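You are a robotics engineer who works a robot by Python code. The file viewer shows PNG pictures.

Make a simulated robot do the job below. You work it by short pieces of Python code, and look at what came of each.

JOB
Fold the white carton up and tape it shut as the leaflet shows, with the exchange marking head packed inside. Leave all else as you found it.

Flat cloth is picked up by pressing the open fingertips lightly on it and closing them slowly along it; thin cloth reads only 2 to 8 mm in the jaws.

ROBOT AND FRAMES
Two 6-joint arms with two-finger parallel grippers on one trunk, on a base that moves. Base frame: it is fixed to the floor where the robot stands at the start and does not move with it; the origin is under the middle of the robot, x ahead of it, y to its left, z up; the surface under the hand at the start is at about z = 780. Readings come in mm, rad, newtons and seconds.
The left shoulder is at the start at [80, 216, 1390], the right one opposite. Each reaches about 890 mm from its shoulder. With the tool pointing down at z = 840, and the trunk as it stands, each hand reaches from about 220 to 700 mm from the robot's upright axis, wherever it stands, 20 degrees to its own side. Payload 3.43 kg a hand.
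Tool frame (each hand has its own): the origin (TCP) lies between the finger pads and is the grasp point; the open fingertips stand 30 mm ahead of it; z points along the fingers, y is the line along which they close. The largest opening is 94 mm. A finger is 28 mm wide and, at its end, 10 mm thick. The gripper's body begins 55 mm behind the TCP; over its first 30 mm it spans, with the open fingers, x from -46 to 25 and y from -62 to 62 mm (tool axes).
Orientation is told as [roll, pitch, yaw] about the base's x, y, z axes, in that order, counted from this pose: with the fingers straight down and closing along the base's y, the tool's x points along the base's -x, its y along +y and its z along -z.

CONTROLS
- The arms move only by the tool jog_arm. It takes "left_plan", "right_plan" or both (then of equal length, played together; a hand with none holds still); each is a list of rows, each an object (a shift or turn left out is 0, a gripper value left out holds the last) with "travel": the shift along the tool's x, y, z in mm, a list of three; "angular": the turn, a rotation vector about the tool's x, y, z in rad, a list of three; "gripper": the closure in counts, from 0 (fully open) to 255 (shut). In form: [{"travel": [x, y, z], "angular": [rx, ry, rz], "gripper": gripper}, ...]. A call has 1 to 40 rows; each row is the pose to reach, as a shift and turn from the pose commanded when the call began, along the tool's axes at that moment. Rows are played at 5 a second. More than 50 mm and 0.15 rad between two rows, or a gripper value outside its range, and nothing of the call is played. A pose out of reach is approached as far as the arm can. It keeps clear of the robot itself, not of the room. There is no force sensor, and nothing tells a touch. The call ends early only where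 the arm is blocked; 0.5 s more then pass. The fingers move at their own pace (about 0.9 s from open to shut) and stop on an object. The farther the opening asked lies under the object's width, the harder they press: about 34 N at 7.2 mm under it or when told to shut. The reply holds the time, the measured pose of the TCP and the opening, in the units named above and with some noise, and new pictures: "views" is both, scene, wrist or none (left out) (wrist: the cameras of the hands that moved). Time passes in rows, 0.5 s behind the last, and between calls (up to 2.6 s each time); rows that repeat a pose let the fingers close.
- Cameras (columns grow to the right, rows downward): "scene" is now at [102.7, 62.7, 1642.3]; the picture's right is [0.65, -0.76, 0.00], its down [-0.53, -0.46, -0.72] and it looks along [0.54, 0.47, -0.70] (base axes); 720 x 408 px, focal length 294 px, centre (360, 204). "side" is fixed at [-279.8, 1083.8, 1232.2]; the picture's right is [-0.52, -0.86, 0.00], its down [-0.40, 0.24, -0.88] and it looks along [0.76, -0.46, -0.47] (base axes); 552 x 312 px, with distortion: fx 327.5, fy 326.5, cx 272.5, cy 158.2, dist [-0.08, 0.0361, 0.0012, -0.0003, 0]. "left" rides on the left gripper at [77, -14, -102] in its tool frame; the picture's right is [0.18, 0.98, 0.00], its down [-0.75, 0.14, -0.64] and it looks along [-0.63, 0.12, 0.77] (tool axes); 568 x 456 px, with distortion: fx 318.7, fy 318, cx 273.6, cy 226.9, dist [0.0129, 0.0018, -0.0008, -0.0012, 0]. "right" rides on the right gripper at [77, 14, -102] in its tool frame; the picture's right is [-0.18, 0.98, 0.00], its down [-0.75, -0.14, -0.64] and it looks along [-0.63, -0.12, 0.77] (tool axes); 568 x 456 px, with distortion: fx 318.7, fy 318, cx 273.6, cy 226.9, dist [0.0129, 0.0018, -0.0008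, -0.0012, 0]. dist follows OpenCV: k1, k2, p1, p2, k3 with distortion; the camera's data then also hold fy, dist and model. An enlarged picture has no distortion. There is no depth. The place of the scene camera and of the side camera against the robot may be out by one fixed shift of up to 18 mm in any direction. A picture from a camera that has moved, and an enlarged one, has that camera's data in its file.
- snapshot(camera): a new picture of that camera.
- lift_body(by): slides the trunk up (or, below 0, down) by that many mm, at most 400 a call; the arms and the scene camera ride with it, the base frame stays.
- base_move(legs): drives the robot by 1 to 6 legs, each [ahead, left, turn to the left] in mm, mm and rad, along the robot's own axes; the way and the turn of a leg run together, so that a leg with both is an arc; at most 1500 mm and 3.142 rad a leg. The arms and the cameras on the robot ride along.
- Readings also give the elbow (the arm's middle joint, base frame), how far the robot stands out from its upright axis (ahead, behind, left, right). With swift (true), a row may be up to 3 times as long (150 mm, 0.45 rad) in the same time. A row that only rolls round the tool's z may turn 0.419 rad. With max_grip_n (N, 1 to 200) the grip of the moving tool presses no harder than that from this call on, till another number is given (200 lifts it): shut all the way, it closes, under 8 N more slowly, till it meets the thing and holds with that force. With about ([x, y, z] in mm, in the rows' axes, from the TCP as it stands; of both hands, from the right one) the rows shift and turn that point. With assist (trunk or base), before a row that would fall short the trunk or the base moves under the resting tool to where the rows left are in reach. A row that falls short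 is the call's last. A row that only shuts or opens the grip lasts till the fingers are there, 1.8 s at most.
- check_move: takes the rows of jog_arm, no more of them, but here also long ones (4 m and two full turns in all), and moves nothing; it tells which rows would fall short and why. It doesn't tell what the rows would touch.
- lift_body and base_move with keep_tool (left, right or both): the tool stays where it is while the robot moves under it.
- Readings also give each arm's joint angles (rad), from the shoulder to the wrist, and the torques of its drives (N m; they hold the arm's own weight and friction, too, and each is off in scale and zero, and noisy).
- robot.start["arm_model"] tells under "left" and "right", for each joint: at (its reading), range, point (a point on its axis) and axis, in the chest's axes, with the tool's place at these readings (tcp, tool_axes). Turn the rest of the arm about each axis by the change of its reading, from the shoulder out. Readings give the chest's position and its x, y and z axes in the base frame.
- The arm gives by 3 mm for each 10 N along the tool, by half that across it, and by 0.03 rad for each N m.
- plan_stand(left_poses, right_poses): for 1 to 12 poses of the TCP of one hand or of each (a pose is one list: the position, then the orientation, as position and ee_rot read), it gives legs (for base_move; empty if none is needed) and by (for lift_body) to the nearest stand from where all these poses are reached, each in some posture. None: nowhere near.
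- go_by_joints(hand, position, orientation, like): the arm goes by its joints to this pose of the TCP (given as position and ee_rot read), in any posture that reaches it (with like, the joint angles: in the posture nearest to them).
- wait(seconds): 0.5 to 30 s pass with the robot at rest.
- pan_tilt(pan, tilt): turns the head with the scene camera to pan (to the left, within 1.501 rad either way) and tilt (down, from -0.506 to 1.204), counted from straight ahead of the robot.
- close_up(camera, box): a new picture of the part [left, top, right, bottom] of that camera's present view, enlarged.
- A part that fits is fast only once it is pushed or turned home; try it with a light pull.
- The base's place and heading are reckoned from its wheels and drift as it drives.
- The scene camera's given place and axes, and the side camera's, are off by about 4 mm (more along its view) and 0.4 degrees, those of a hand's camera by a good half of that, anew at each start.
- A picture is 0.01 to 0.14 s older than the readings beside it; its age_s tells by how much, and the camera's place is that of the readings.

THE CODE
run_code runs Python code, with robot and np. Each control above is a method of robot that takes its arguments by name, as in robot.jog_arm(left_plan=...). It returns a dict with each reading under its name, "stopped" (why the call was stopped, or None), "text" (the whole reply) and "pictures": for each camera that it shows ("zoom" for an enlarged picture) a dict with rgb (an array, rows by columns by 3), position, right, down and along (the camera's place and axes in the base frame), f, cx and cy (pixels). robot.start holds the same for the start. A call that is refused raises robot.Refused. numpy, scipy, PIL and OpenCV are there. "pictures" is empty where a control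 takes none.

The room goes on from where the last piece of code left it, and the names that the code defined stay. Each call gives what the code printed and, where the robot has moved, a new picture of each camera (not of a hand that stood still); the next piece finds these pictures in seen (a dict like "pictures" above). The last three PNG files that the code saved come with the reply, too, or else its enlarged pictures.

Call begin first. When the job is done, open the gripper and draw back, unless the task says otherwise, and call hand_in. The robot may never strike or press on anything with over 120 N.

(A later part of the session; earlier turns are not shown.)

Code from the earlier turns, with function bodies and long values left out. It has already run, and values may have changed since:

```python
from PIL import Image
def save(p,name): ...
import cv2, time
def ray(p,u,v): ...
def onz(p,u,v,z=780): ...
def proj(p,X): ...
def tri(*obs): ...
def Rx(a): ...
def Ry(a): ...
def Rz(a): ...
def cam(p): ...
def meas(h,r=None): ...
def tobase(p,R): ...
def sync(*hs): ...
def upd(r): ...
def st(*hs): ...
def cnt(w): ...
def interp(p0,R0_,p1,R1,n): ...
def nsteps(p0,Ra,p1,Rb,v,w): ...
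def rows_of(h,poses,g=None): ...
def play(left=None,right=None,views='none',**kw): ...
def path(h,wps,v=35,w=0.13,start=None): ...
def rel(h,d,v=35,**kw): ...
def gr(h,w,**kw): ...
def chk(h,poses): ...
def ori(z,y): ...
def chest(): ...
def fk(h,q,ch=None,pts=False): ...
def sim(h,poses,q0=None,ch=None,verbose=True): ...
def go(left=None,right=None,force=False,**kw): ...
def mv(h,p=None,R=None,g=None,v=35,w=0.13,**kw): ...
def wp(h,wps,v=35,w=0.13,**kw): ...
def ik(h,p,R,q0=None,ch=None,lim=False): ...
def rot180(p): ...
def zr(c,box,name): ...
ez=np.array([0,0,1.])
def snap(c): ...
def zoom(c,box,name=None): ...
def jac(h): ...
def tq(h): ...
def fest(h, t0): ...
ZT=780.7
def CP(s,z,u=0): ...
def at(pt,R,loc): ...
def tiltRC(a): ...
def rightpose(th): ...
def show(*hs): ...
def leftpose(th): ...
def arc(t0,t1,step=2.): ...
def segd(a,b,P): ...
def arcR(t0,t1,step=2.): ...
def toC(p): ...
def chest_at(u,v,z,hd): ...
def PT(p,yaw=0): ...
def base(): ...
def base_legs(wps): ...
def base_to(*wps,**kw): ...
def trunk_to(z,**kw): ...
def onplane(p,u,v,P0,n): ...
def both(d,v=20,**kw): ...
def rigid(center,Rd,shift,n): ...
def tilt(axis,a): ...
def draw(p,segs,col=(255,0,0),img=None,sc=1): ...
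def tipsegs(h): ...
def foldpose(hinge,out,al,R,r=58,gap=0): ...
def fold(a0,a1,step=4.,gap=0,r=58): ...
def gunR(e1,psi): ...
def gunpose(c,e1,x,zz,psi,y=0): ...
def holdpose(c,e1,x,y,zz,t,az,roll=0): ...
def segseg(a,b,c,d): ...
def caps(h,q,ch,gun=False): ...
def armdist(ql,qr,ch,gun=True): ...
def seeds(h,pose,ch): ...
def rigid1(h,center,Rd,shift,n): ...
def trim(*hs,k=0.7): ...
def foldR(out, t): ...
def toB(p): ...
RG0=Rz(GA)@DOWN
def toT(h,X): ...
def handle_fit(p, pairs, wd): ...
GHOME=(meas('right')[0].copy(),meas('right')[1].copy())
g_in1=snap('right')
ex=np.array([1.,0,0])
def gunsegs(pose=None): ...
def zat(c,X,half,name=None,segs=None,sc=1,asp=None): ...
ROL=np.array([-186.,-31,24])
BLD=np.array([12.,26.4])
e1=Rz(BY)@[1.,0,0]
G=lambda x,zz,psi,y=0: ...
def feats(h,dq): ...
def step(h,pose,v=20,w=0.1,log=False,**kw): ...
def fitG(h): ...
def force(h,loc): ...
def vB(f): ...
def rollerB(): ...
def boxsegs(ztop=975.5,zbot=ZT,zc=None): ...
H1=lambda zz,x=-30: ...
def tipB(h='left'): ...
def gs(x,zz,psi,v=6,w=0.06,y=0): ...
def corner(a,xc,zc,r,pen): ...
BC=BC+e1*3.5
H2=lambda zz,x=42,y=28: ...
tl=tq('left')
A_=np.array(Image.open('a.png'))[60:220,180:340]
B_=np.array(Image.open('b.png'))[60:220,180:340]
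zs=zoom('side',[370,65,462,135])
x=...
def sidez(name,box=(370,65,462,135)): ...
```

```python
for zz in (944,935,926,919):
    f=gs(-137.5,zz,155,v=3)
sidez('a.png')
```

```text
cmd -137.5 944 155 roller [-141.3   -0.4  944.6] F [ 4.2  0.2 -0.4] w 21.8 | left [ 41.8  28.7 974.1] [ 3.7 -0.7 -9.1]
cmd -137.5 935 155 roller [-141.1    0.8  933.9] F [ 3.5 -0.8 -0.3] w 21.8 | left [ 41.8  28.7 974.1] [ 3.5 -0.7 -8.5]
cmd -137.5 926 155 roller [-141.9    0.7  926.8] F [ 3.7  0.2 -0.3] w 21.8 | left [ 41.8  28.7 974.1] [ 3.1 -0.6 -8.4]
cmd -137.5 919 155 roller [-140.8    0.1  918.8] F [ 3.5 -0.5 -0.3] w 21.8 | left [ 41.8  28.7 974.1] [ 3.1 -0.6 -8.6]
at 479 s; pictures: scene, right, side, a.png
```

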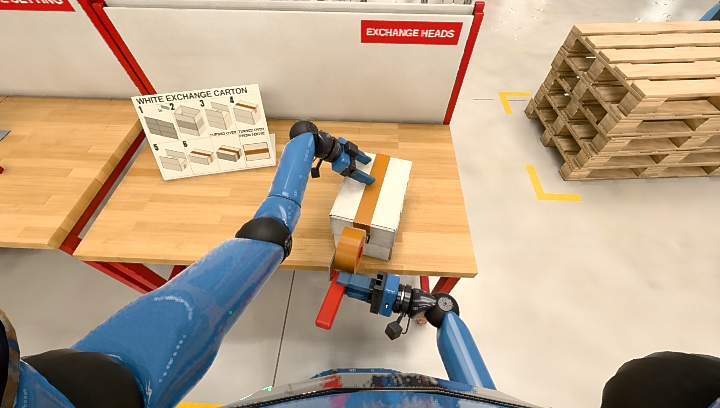

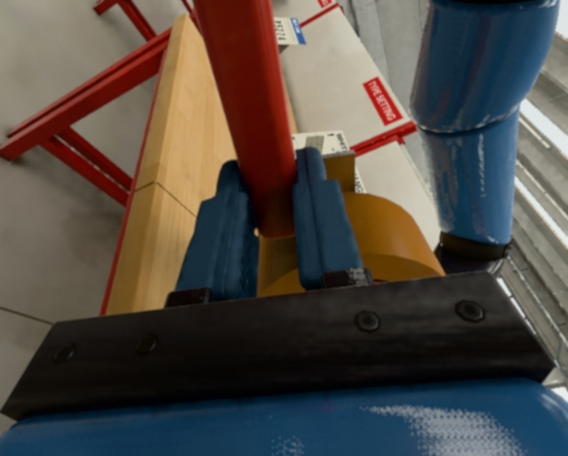

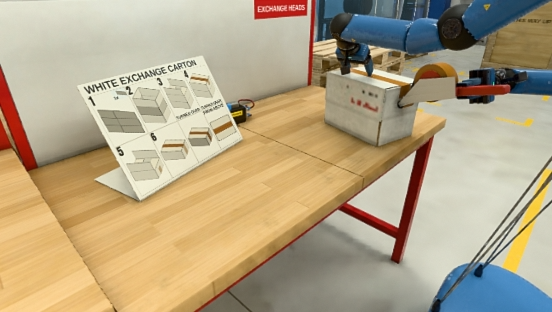

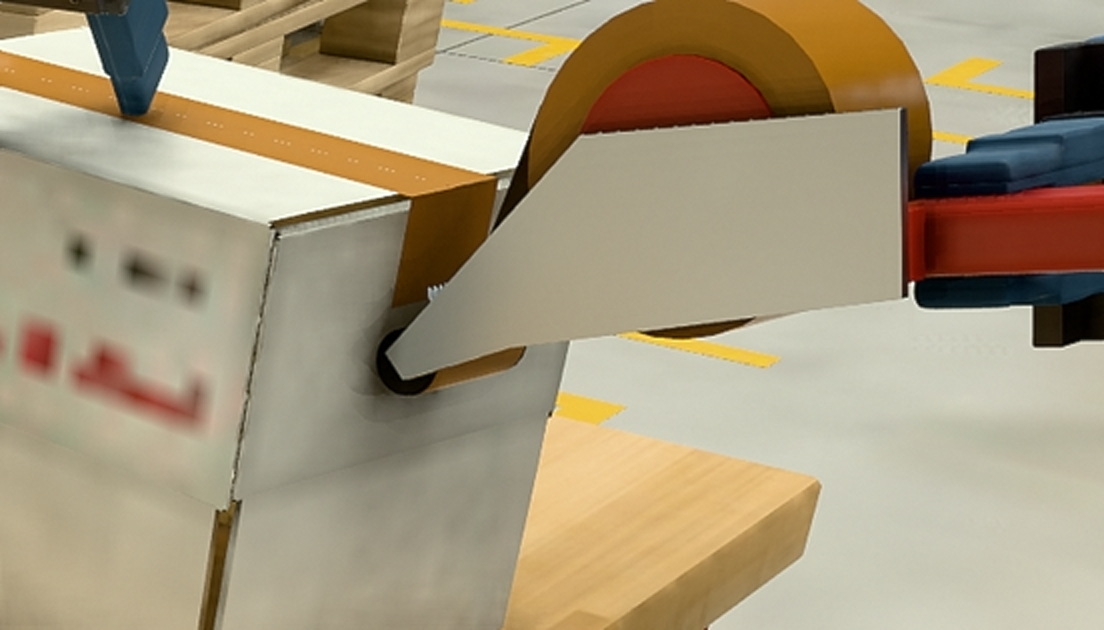

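```python
for x,zz in ((-137,930),(-135,930),(-133.5,929),(-133.5,922)):
    f=gs(x,zz,155,v=3)
    if f[0]>7.5: break
sidez('a.png')
```

```text
cmd -137 930 155 roller [-141.5   -0.8  926.4] F [ 3.2 -1.2  1.1] w 21.8 | left [ 41.8  28.7 974.1] [ 3.7 -0.7 -9. ]
cmd -135 930 155 roller [-138.1    0.4  927.3] F [ 4.8  0.2 -0.3] w 21.8 | left [ 41.9  28.7 974.1] [ 3.3 -0.7 -9. ]
cmd -133.5 929 155 roller [-136.9   -0.6  928.2] F [ 4.1  0.2 -0.6] w 21.8 | left [ 41.8  28.7 974.1] [ 2.3 -0.7 -8.1]
cmd -133.5 922 155 roller [-137.3    0.8  922.3] F [ 3.8 -0.5 -0.2] w 21.8 | left [ 41.8  28.7 974.1] [ 4.1 -1.  -9.2]
at 482 s; pictures: scene, right, side, a.png
```

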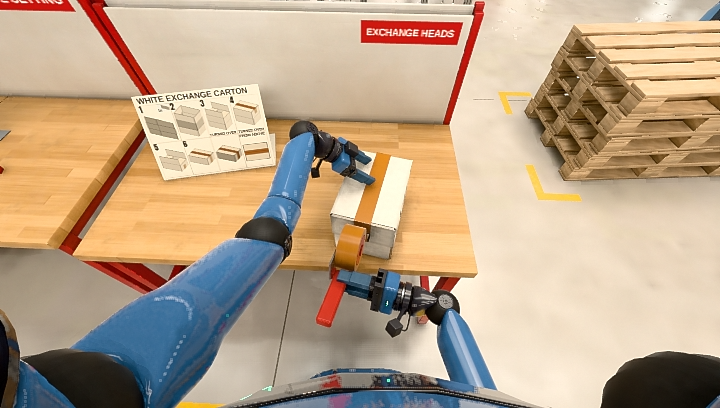

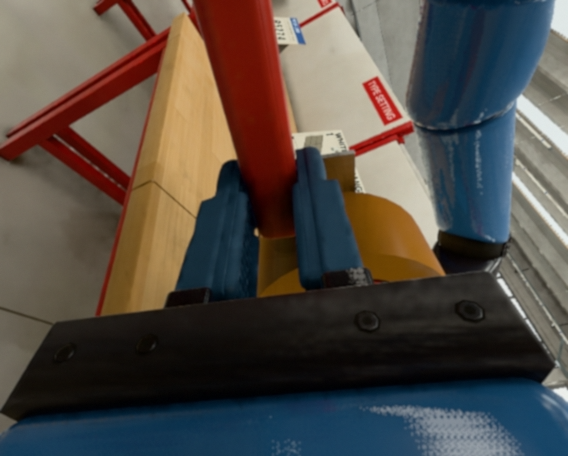

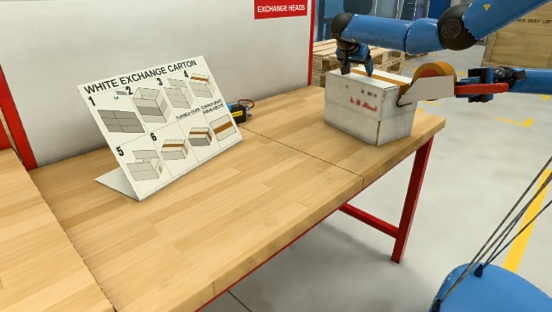

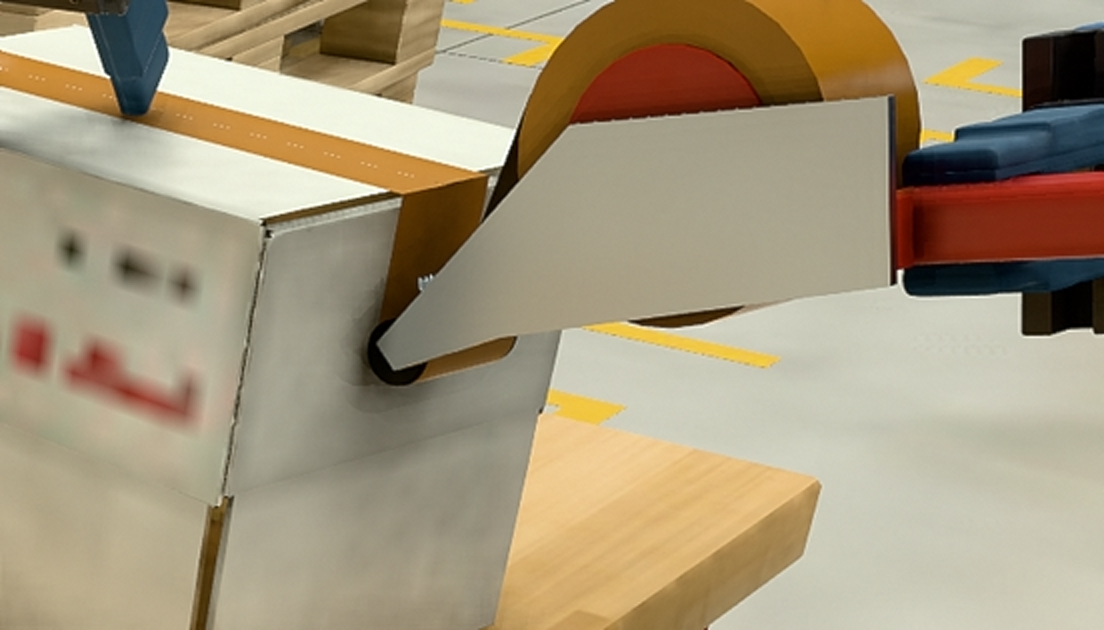

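```python
gs(-139,921,155,v=2)
mv('left',*H2(966.5),v=2); print(tipB(),vB(fest('left',tl)))
ims=[]
for x,zz,psi in ((-137.5,918,145),(-137.5,916,135),(-137.5,915,127),(-137.5,915,121)):
    f=gs(x,zz,psi,v=3,w=0.04); ims.append(zoom('side',(378,75,438,125))['rgb'])
save(np.vstack([np.hstack(ims[:2]),np.hstack(ims[2:])]),'a.png')
```

```text
cmd -139 921 155 roller [-140.7   -2.4  922.4] F [-1.7 -1.9  0.9] w 21.8 | left [ 42.   28.4 973.9] [ 4.2 -1.2 -9.6]
[ 43.9  29.1 974.2] [  3.1  -0.2 -11.8]
cmd -137.5 918 145 roller [-138.8   -2.   918.8] F [-1.7 -2.3  1.1] w 21.8 | left [ 43.7  29.2 974.2] [  3.6  -0.8 -12.1]
cmd -137.5 916 135 roller [-139.    -0.2  918.1] F [-0.1 -0.5  0.3] w 21.8 | left [ 43.7  29.2 974.2] [  3.7  -0.8 -11.7]
cmd -137.5 915 127 roller [-137.5   -2.1  916.4] F [-0.6 -1.4  0.6] w 21.8 | left [ 43.7  29.2 974.2] [  3.4  -0.6 -11.8]
cmd -137.5 915 121 roller [-139.5   -2.7  915.4] F [-0.7 -1.8  0.3] w 21.8 | left [ 43.7  29.2 974.2] [  4.6  -0.8 -12.4]
at 493 s; pictures: scene, right, side, a.png
```

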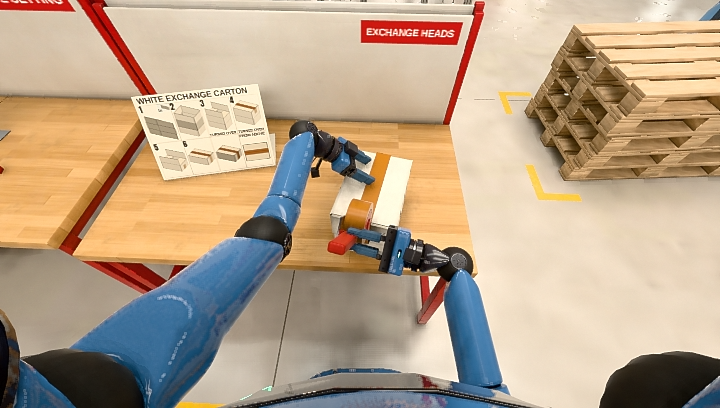

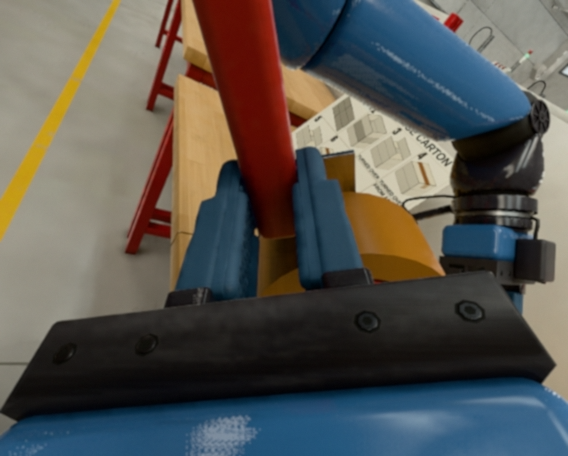

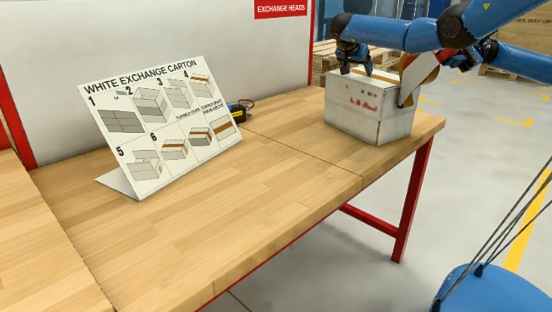

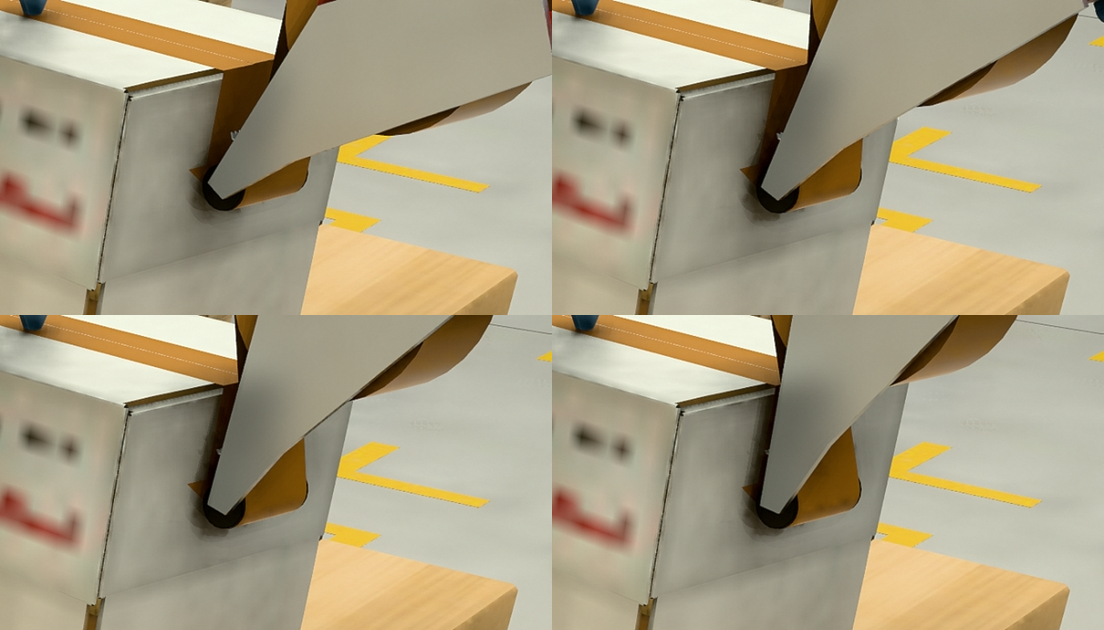

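```python
def byblade(xt,zt,psi):
    R=gunR(e1,psi); d=R@np.r_[BLD,0]; return xt-d@e1, zt-d[2], psi
def bladeB(): p,R=meas('right'); return toB(p+R@(ROL+np.r_[BLD,0]))
print(bladeB())
ims=[]
for xt,psi in ((-125.5,117),(-124.5,112),(-123.5,107),(-122.5,102)):
    x,zz,_=byblade(xt,941.5,psi); f=gs(round(x,1),round(zz,1),psi,v=3,w=0.04); print('   blade',bladeB(),tq('right')[5]); ims.append(zoom('side',(378,75,438,125))['rgb'])
    if f[0]>4: break
while len(ims)<4: ims.append(ims[-1]*0)
save(np.vstack([np.hstack(ims[:2]),np.hstack(ims[2:])]),'a.png')
```

```text
[-127.1   -2.6  941.6]
cmd -139.6 916.2 117 roller [-141.3   -1.9  917.8] F [ 0.  -0.2 -0.3] w 21.8 | left [ 43.7  29.2 974.2] [  4.4  -1.  -12.6]
   blade [-127.2   -1.9  943.2] -0.23
cmd -140.8 917.5 112 roller [-142.6   -1.1  917.4] F [ 1.1  0.2 -0.7] w 21.8 | left [ 43.7  29.2 974.2] [  4.7  -0.8 -12.5]
   blade [-126.4   -1.   941.4] -0.41
cmd -141.8 919.0 107 roller [-146.7   -0.1  919.8] F [ 4.1  0.6 -3.6] w 21.8 | left [ 43.1  29.  974.4] [  3.9  -0.9 -11.1]
   blade [-128.1   -0.1  942.1] -0.67
at 497 s; pictures: scene, right, side, a.png
```

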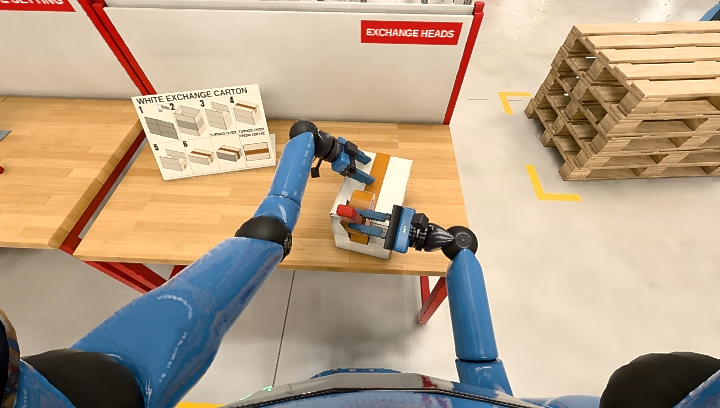

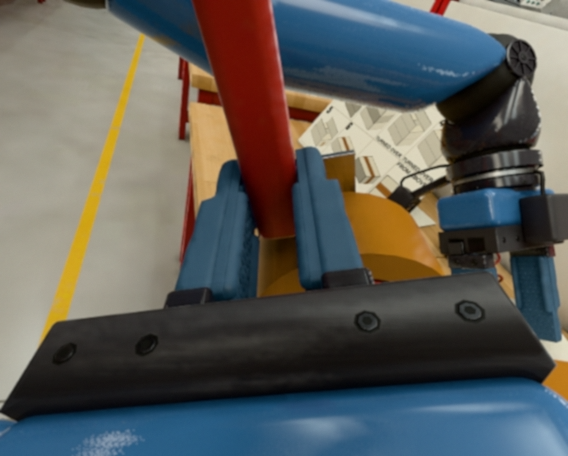

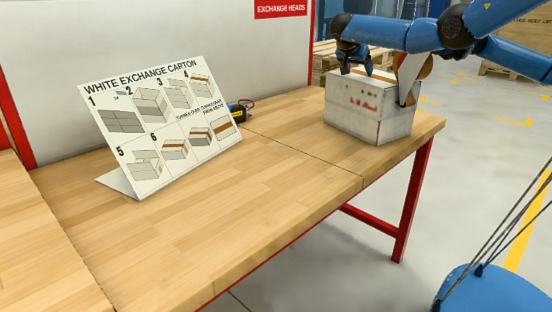

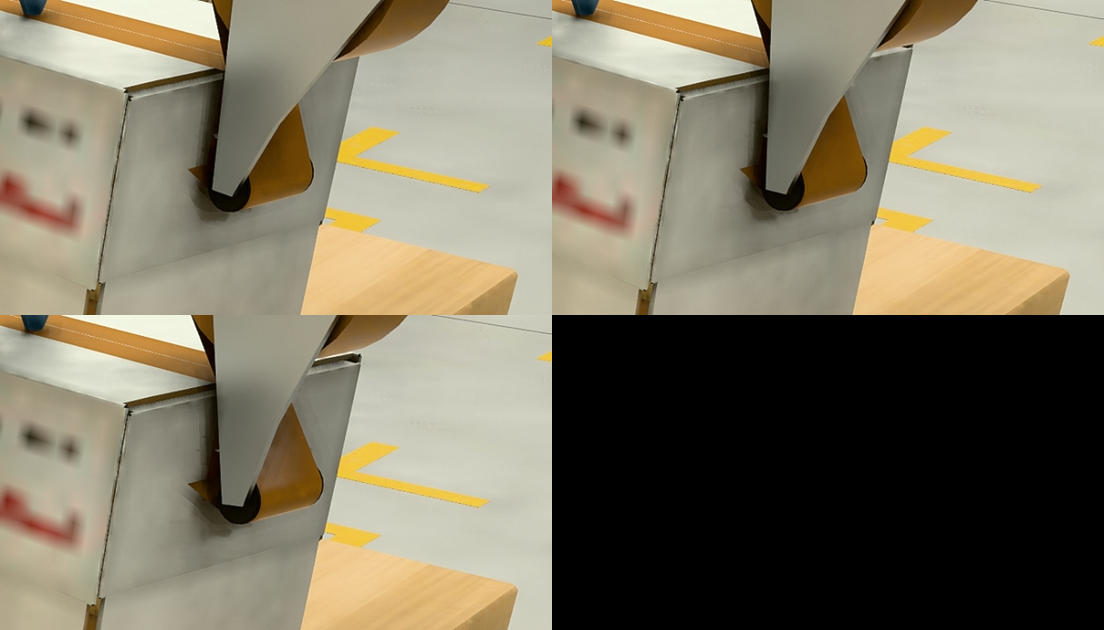

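```python
def cuttry(seq,box=(378,80,438,130),lim=3.5):
    ims=[]
    for x,zz,psi in seq:
        f=gs(x,zz,psi,v=3,w=0.04); print('   blade',bladeB(),tq('right')[5]); ims.append(zoom('side',box)['rgb'])
        if np.hypot(f[0],f[2])>lim: break
    while len(ims)%2: ims.append(ims[-1]*0)
    save(np.vstack([np.hstack(ims[i:i+2]) for i in range(0,len(ims),2)]),'a.png')
gs(-145,916,118,v=3,w=0.04)
cuttry([(-142,905,126),(-141,897,126),(-140,897,122),(-141,897,118)])
```

```text
cmd -145 916 118 roller [-146.4   -0.7  916.3] F [-0.5 -1.8  0.6] w 21.8 | left [ 43.7  28.7 974. ] [  4.5  -1.2 -12.2]
cmd -142 905 126 roller [-144.7   -0.8  905.5] F [-1.3 -2.4  1.1] w 21.8 | left [ 43.7  28.7 974. ] [  4.5  -1.  -12.9]
   blade [-134.7   -0.8  932.7] -0.22
cmd -141 897 126 roller [-142.5    0.4  897.7] F [ 0.2 -0.3 -0.5] w 21.8 | left [ 43.7  28.7 974. ] [  4.   -0.3 -12.1]
   blade [-132.5    0.3  924.9] -0.3
cmd -140 897 122 roller [-141.8    0.2  897. ] F [ 0.4  0.5 -0.8] w 21.8 | left [ 43.7  28.7 974. ] [  3.8  -0.7 -12.2]
   blade [-129.9    0.2  923.5] -0.21
cmd -141 897 118 roller [-146.9    0.6  897.1] F [ 4.7  0.3 -3.9] w 21.8 | left [ 41.8  29.2 973.9] [  3.9  -0.8 -11.2]
   blade [-133.     0.6  922.6] -0.54
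at 506 s; pictures: scene, right, side, a.png
```

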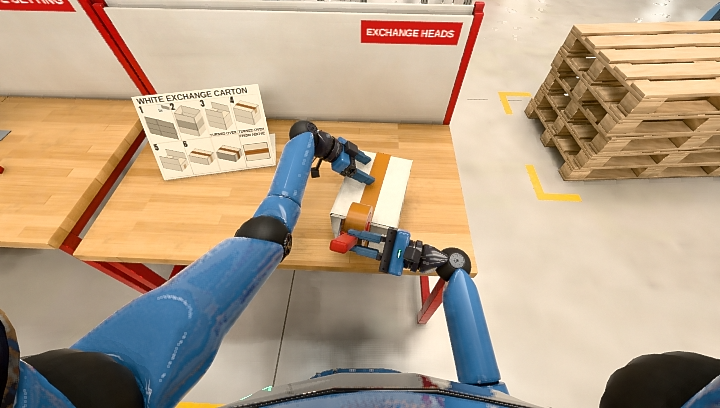

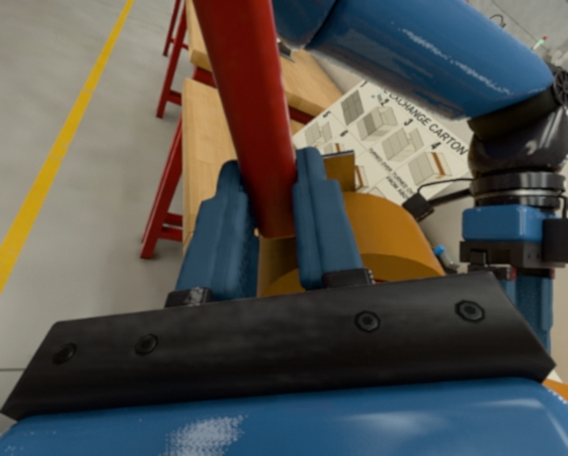

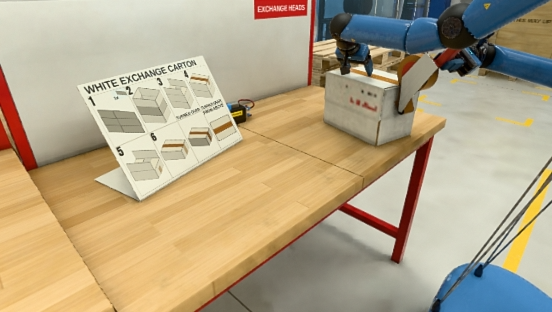

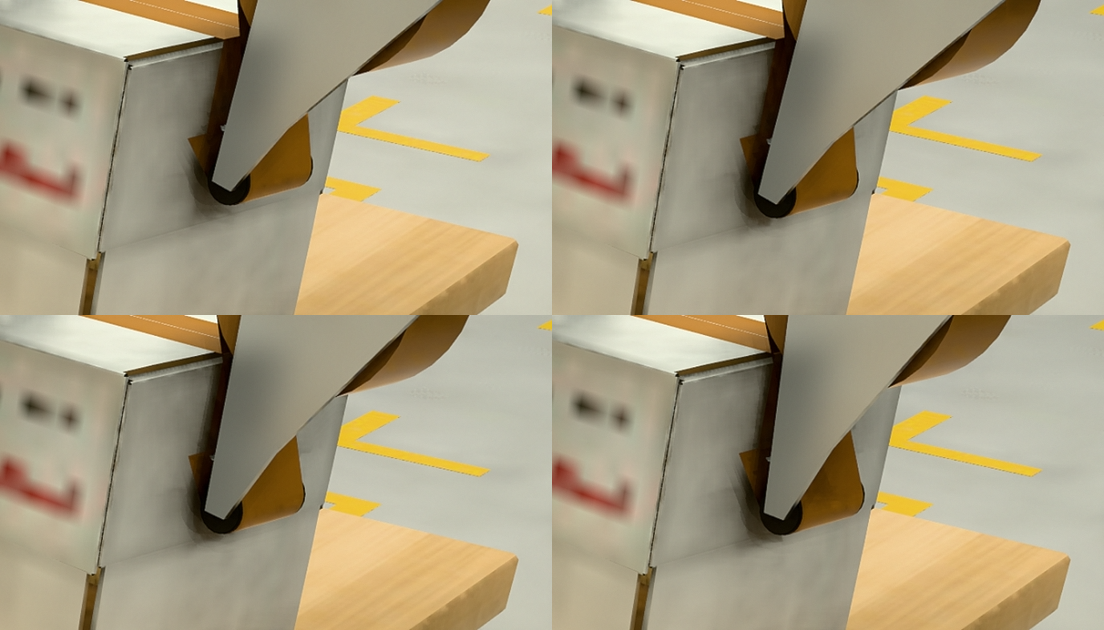

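```python
gs(-147,899,124,v=3,w=0.04)
cuttry([(-160,900,118),(-175,900,110),(-190,900,102),(-210,900,92)],box=(378,60,478,140),lim=5)
```

```text
cmd -147 899 124 roller [-149.6   -1.5  899.6] F [ 0.1 -0.1 -0.4] w 21.8 | left [ 43.1  30.9 974.7] [  4.   -0.5 -12.5]
cmd -160 900 118 roller [-162.6   -1.6  901. ] F [ 0.4  0.5 -0.7] w 21.8 | left [ 43.   30.9 974.7] [  4.5  -0.6 -12.8]
   blade [-149.1   -1.6  926.7] -0.32
cmd -175 900 110 roller [-176.2   -1.2  900.9] F [-0.2 -1.4  0.3] w 21.8 | left [ 43.   30.9 974.7] [  3.8  -0.4 -12.1]
   blade [-159.2   -1.3  924.3] -0.25
cmd -190 900 102 roller [-191.4   -0.7  901.3] F [ 0.  -0.2 -0.5] w 21.8 | left [ 43.   30.9 974.7] [  3.8  -0.8 -12.3]
   blade [-171.2   -0.6  922.1] -0.22
cmd -210 900 92 roller [-211.    -1.   900.6] F [ 0.3  1.2 -1.6] w 21.8 | left [ 43.   30.9 974.7] [  4.7  -1.  -12.5]
   blade [-187.6   -1.   917.7] -0.2
at 514 s; pictures: scene, right, side, a.png
```

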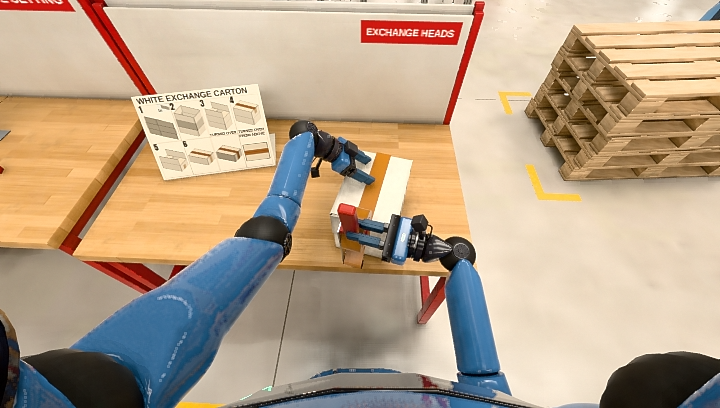

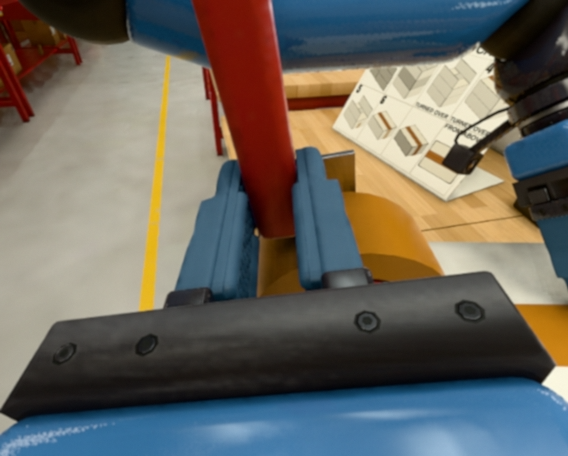

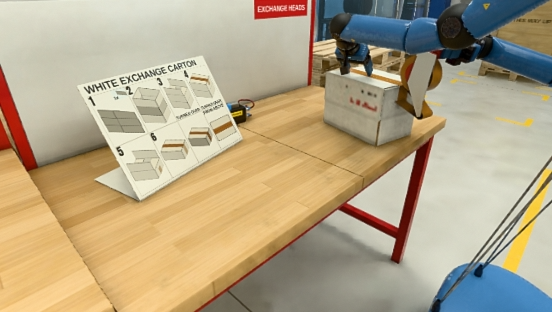

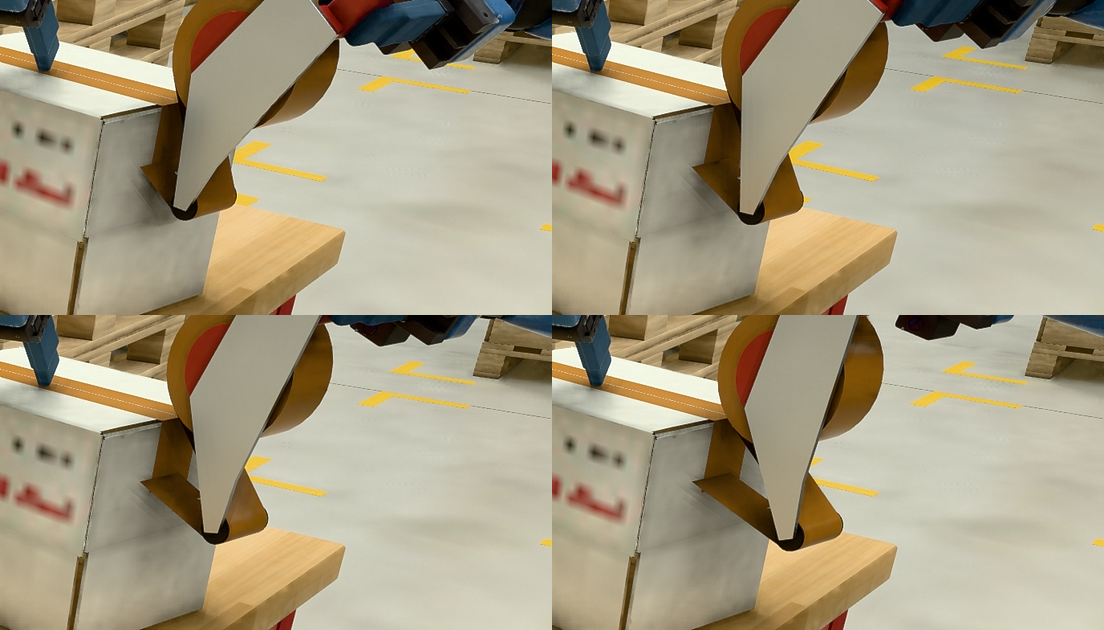

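```python
seq=[(-225,890,87),(-240,880,82),(-253,872,75),(-265,865,68)]
sim('right',[G(*a) for a in seq]); print(chk('right',[G(*a) for a in seq]))
cuttry(seq,box=(378,65,498,155),lim=6)
```

```text
right sim: n 4 margin 0.61 at (0, 3) err 0.000 jump 0.08 elbow zmin 1045 q_end [-0.06, -0.12, 0.0, 1.79, 1.54, -1.24, 1.89]
every row is in reach
cmd -225 890 87 roller [-226.4   -2.1  889.9] F [-0.   0.1 -0.9] w 21.8 | left [ 43.   30.9 974.7] [  4.3  -1.  -12.6]
   blade [-201.5   -2.   904.8] -0.17
cmd -240 880 82 roller [-242.6   -0.3  880. ] F [-0.1  0.9 -1.6] w 21.8 | left [ 43.   30.9 974.7] [  4.   -1.1 -12.4]
   blade [-216.5   -0.2  892.6] -0.18
cmd -253 872 75 roller [-255.2    1.2  872.3] F [-0.1  0.9 -0.9] w 21.8 | left [ 43.   30.9 974.7] [  3.8  -0.7 -12.1]
   blade [-227.7    1.2  881.7] -0.09
cmd -265 865 68 roller [-265.3    0.6  864.8] F [-0.4  1.7 -1.4] w 21.8 | left [ 43.   31.  974.7] [  3.9  -0.9 -12.1]
   blade [-236.9    0.7  870.8] -0.12
at 519 s; pictures: scene, right, side, a.png
```

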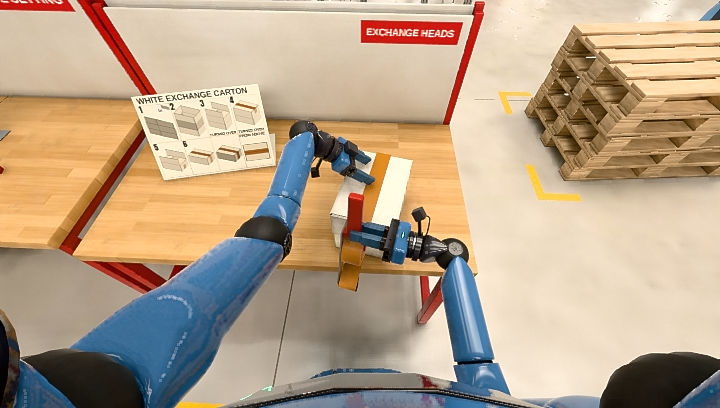

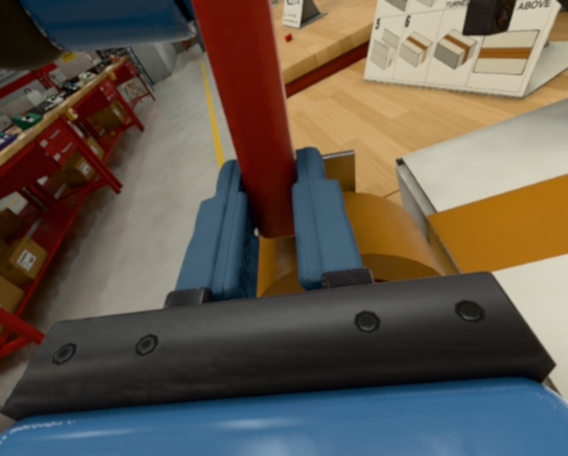

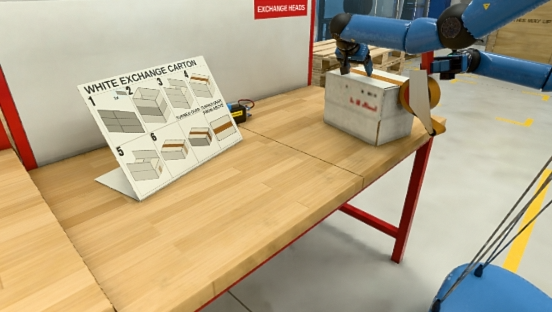

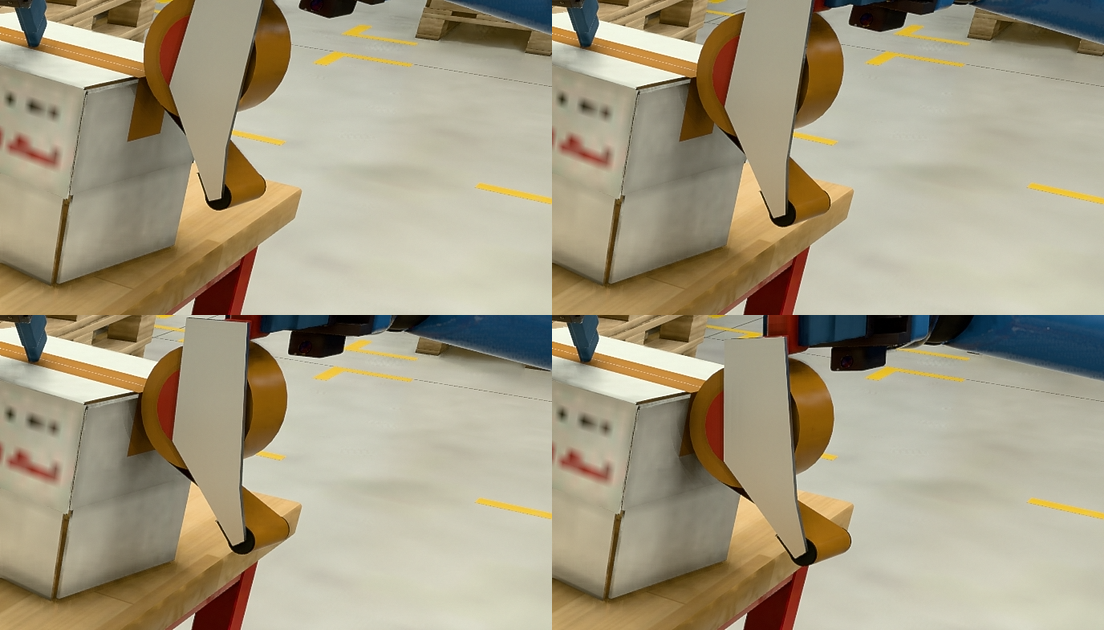

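```python
wp('right',[G(-290,900,85),G(-250,1030,105,-60),G(-120,1050,105,-170)],v=30)
mv('left',*H2(1000),v=5)
wp('left',[holdpose(BC,e1,0,170,1030,40,60)])
zs=sidez('a.png',(315,50,445,150))
z=zoom('scene',[300,130,440,270],'b.png')
ch=chest_at(45,60,1440,0)
for x,y,zz,t,az in ((190,60,990,10,135),(200,80,970,10,125),(180,100,960,15,120),(210,100,950,5,120),(220,60,980,0,140)):
    q,e,ml=ik('left',*holdpose(BC,e1,x,y,zz,t,az),np.array([0,0.7,0,0.9,0.2,-1.6,-1.8]),ch); print(x,y,zz,t,az,round(e,3),ml.round(2))
```

```text
190 60 990 10 135 0.0 [1.6 1.2 0.6 2.7 0.3 0.7]
200 80 970 10 125 0.0 [1.6 1.2 0.4 2.7 0.4 0.8]
180 100 960 15 120 0.0 [1.7 1.2 0.5 2.6 0.4 0.8]
210 100 950 5 120 0.0 [1.6 1.1 0.2 2.8 0.6 0.9]
220 60 980 0 140 0.0 [1.6 1.1 0.4 2.9 0.5 0.6]
at 526 s; pictures: scene, right, left, side, a.png, b.png
```

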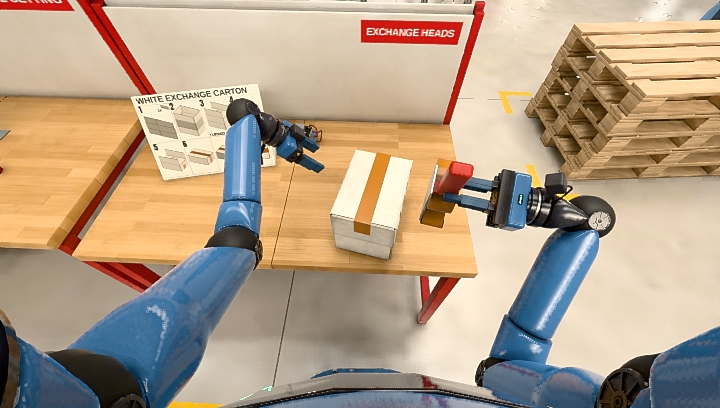

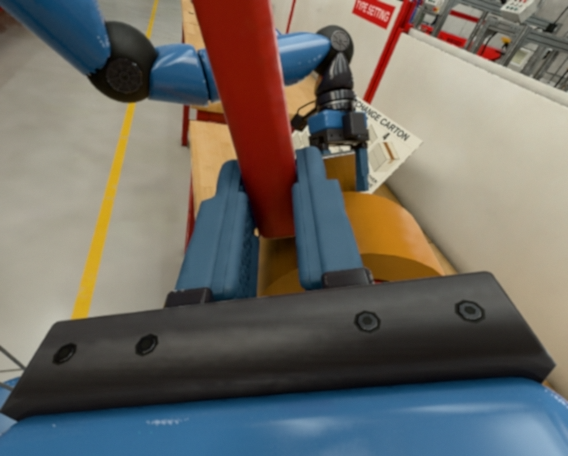

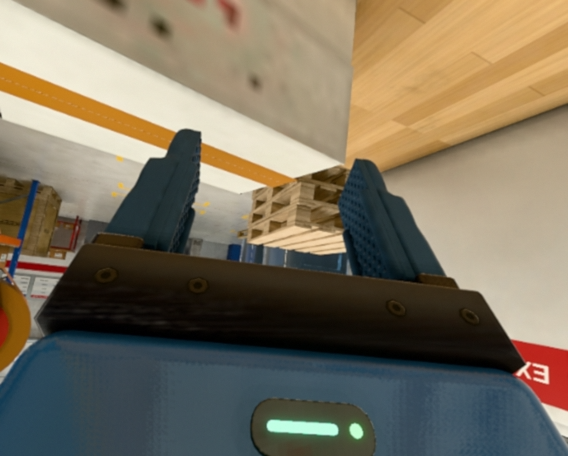

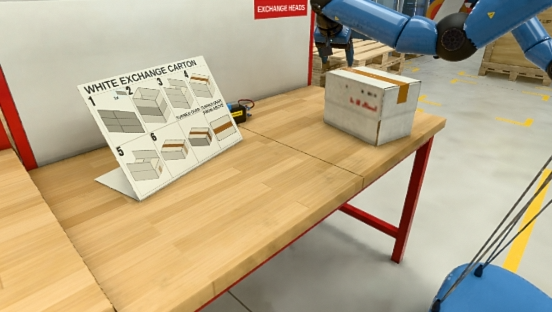

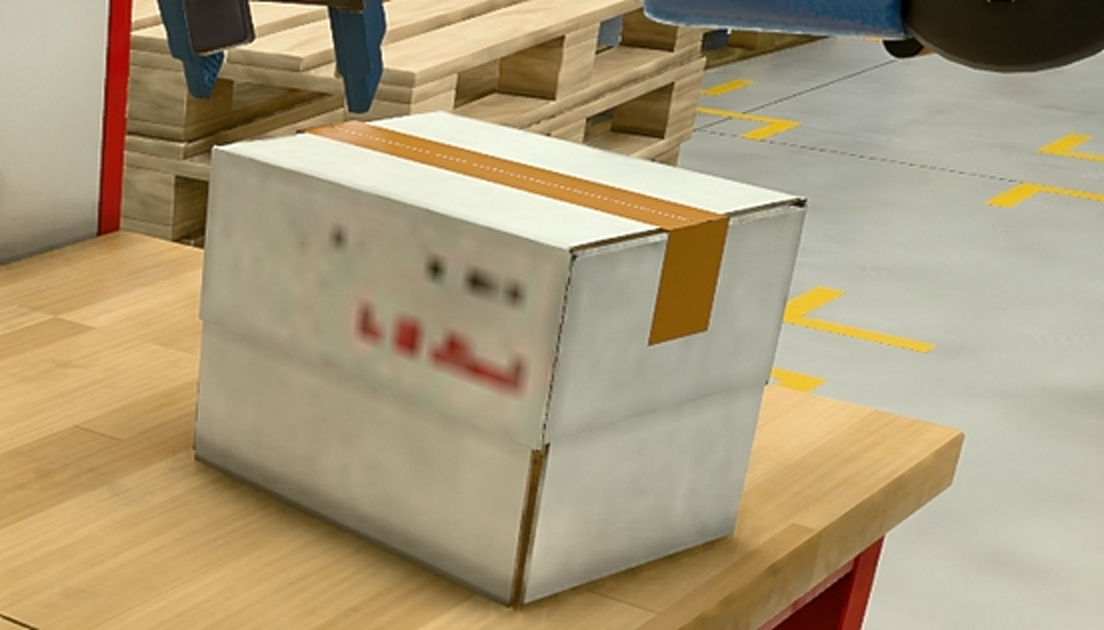

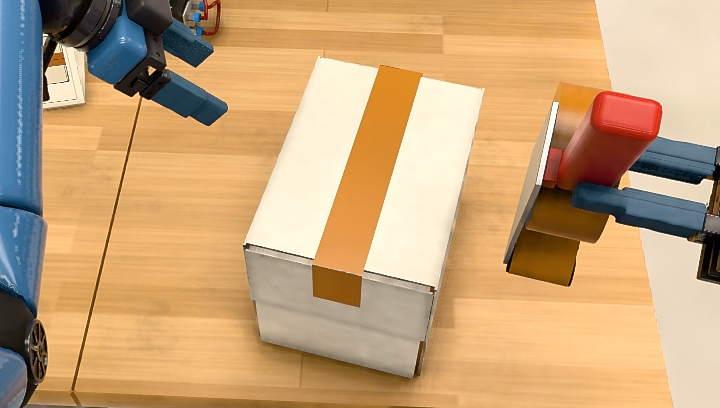

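```python
trunk_to(1440); b,h=base(); base_to((42,80,h)); st()
pl=path('left',[holdpose(BC,e1,170,150,1030,20,100),holdpose(BC,e1,200,70,985,10,130)],v=25); sim('left',pl)
go(left=pl); trim('left')
p_=zat('left',BC+e1*137+ez*940,130); save(rot180(p_),'a.png')
```

```text
base (array([46. , 82.3,  0. ]), np.float64(0.0))
left p [ 728.5  226.6 1091.7] err [0. 0. 0.] aerr [0. 0. 0.] w 70.4 z [0.15, -0.63, -0.76] y [0.97, 0.25, -0.01] q [0.1, 0.69, 0.0, 1.2, 0.7, -1.73, -1.25]
right p [ 468.5  -91.9 1263.7] err [0. 0. 0.] aerr [0. 0. 0.] w 21.8 z [0.27, 0.96, 0.0] y [0.88, -0.24, 0.41] q [0.49, 0.08, 0.0, 2.22, 1.72, -1.74, 1.88]
left sim: n 11 margin 0.12 at (5, 5) err 0.000 jump 0.13 elbow zmin 1192 q_end [-0.29, 1.01, 0.0, 0.49, 0.14, -1.61, -2.25]
at 533 s; pictures: scene, right, left, side, a.png
```

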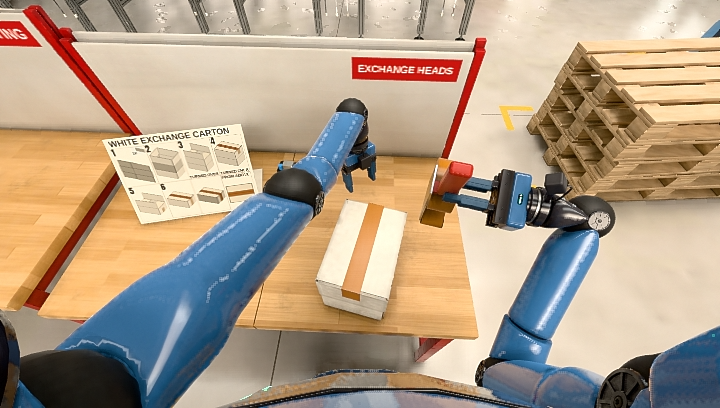

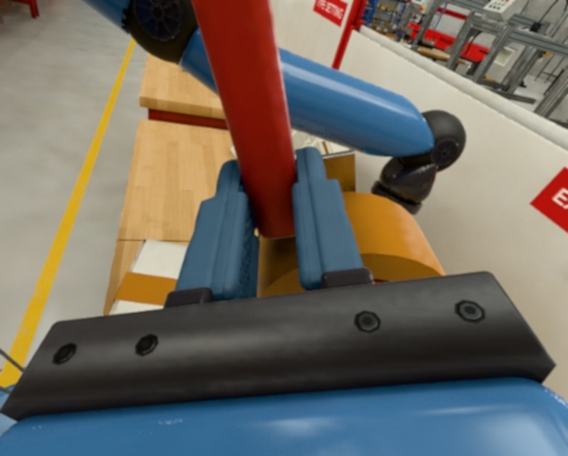

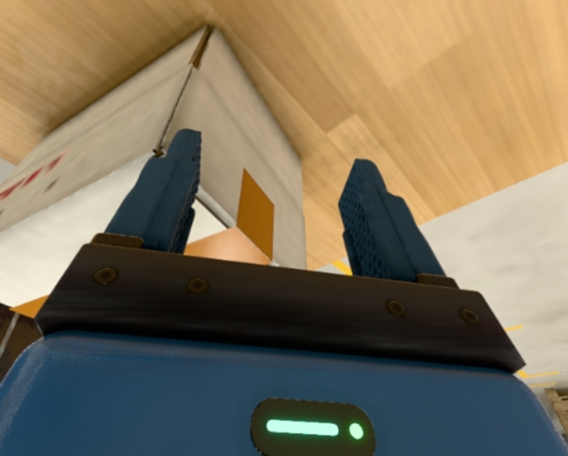

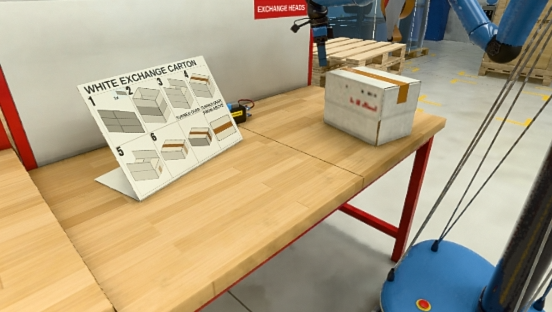

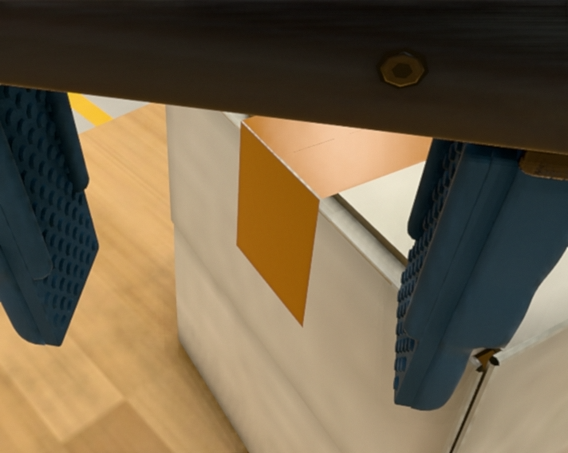

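```python
b,h=base()
wp('left',[holdpose(BC,e1,170,150,1040,20,100),holdpose(BC,e1,60,220,1070,40,50),(b+[450,300,1110],PT(50,0))],v=35)
wp('right',[gunpose(b+[500,0,0],ex,0,1085,100)],v=30)
base_to((35,b[1],h),(35,518,0)); trunk_to(1390,keep_tool='both'); st()
wp('right',[gunpose([560,560],ex,0,940,95),([500,490,1030],gunR(ex,170)),([530,440,950],tilt([1,0,0],25)@RG0),([560,400,925],RG0),(GHOME[0]+[0,0,58],GHOME[1])],v=30,w=0.11); trim('right'); st('right')
gq=snap('right'); save(np.hstack([g_in1['rgb'],gq['rgb']]),'a.png')
```

```text
base (array([ 29.2, 505.7,   0. ]), np.float64(0.34377467707849424))
left p [ 478.8  806.1 1112.9] err [0. 0. 0.] aerr [0. 0. 0.] w 70.4 z [0.64, 0.0, -0.76] y [-0.0, 1.0, 0.0] q [0.35, 0.02, 0.0, 2.52, 0.24, -1.86, -0.21]
right p [ 496.   479.9 1273.5] err [0. 0. 0.] aerr [0. 0. 0.] w 21.8 z [-0.0, 1.0, 0.0] y [0.94, 0.0, 0.34] q [0.03, 0.32, 0.0, 2.11, 1.6, -1.59, 2.08]
right p [631.4 296.2 888.6] err [-0.  -0.1 -1. ] aerr [ 0.1  0.  -0. ] w 21.8 z [-0.01, 0.01, -1.0] y [-0.19, 0.98, 0.01] q [-0.01, 0.48, 0.0, 1.24, 0.0, -1.72, -0.17]
at 553 s; pictures: scene, right, left, side, a.png
```

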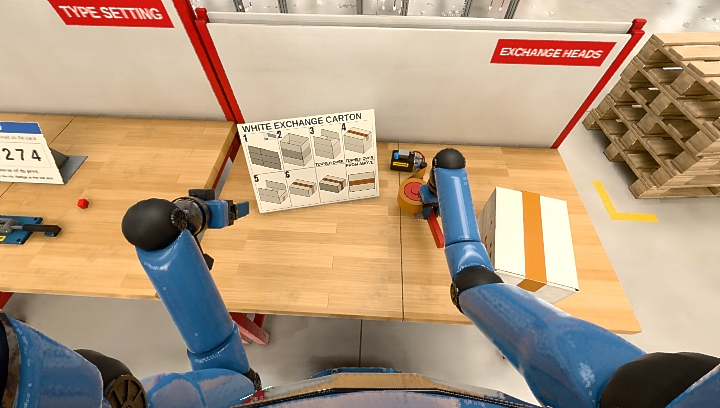

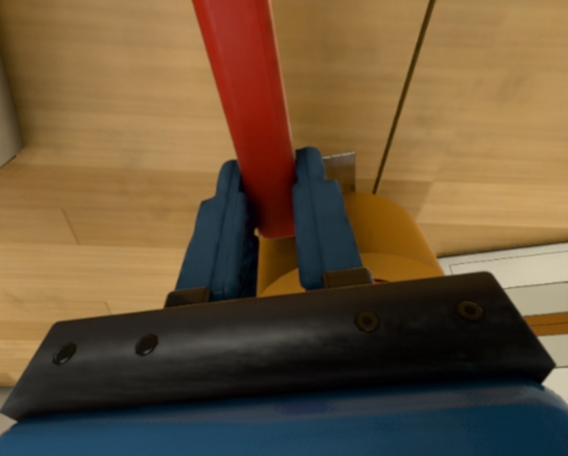

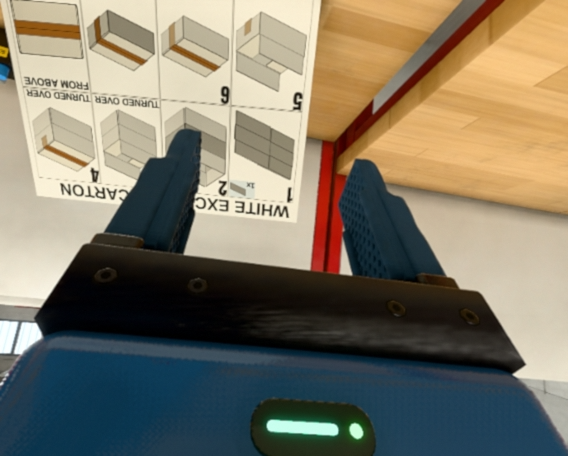

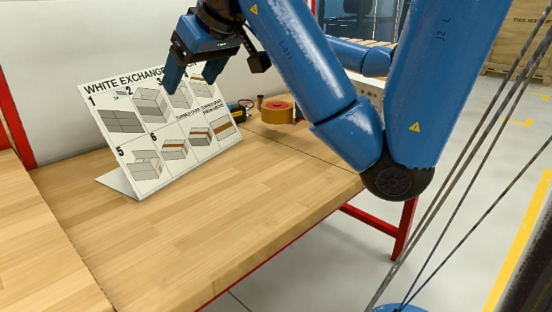

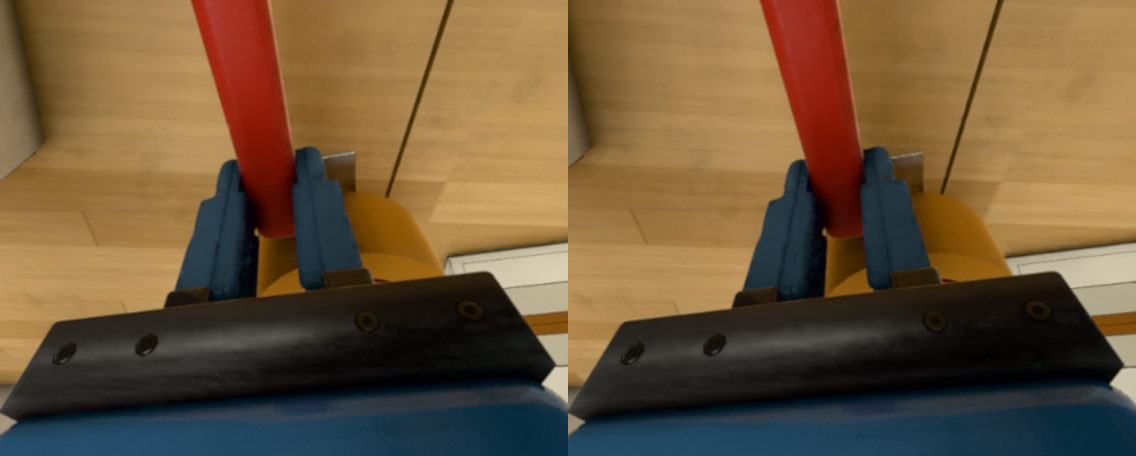

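```python
def put_gun():
    gq=snap('right'); 
    def ortho(p,c,n=300,s=1.0):
        U,V=np.meshgrid(c[0]+s*(np.arange(n)-n/2),c[1]+s*(np.arange(n)-n/2),indexing='ij')
        uv=proj(p,np.c_[U.ravel(),V.ravel(),np.full(n*n,ZT)]).astype(np.float32).reshape(n,n,2)
        return cv2.remap(cv2.cvtColor(p['rgb'],cv2.COLOR_RGB2GRAY),uv[...,0],uv[...,1],cv2.INTER_LINEAR)
    return gq
dr=onz(gq,77,243,ZT)-onz(g_in1,93,245,ZT); dr2=onz(gq,438,258,ZT)-onz(g_in1,446,258,ZT); print(dr,dr2)
GH2=GHOME[0]+(dr+dr2)/2
mv('right',GH2+[0,0,12],GHOME[1],v=12); trim('right'); tr=tq('right')
for dz in (5,2,0,-1.5,-3):
    mv('right',GH2+[0,0,dz],v=3); f=fest('right',tr); print(meas('right')[0],f)
    if f[2]<-3.5: break
gr('right',50); rel('right',[0,0,80],v=15); st('right')
z=zoom('scene',[370,135,450,255],'a.png')
```

```text
[ -5.9 -10.2   0. ] [-1.5 -7.   0. ]
[627.4 288.2 839.6] [ 0.4 -1.4 -0.5]
[627.4 289.4 837.5] [-0.5  0.4  0.6]
[627.9 288.2 834.6] [0.4 0.4 0.3]
[627.8 289.2 833.5] [ 0.5 -0.5 -2.4]
[627.7 289.1 833.4] [ 0.7 -0.1 -6.6]
right p [628.7 289.5 911.3] err [0.9 1.5 0.3] aerr [-0.1 -0.2  0.1] w 49.8 z [-0.0, -0.0, -1.0] y [-0.19, 0.98, -0.0] q [0.0, 0.48, 0.0, 1.31, 0.0, -1.79, -0.18]
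at 560 s; pictures: scene, right, side, a.png
```

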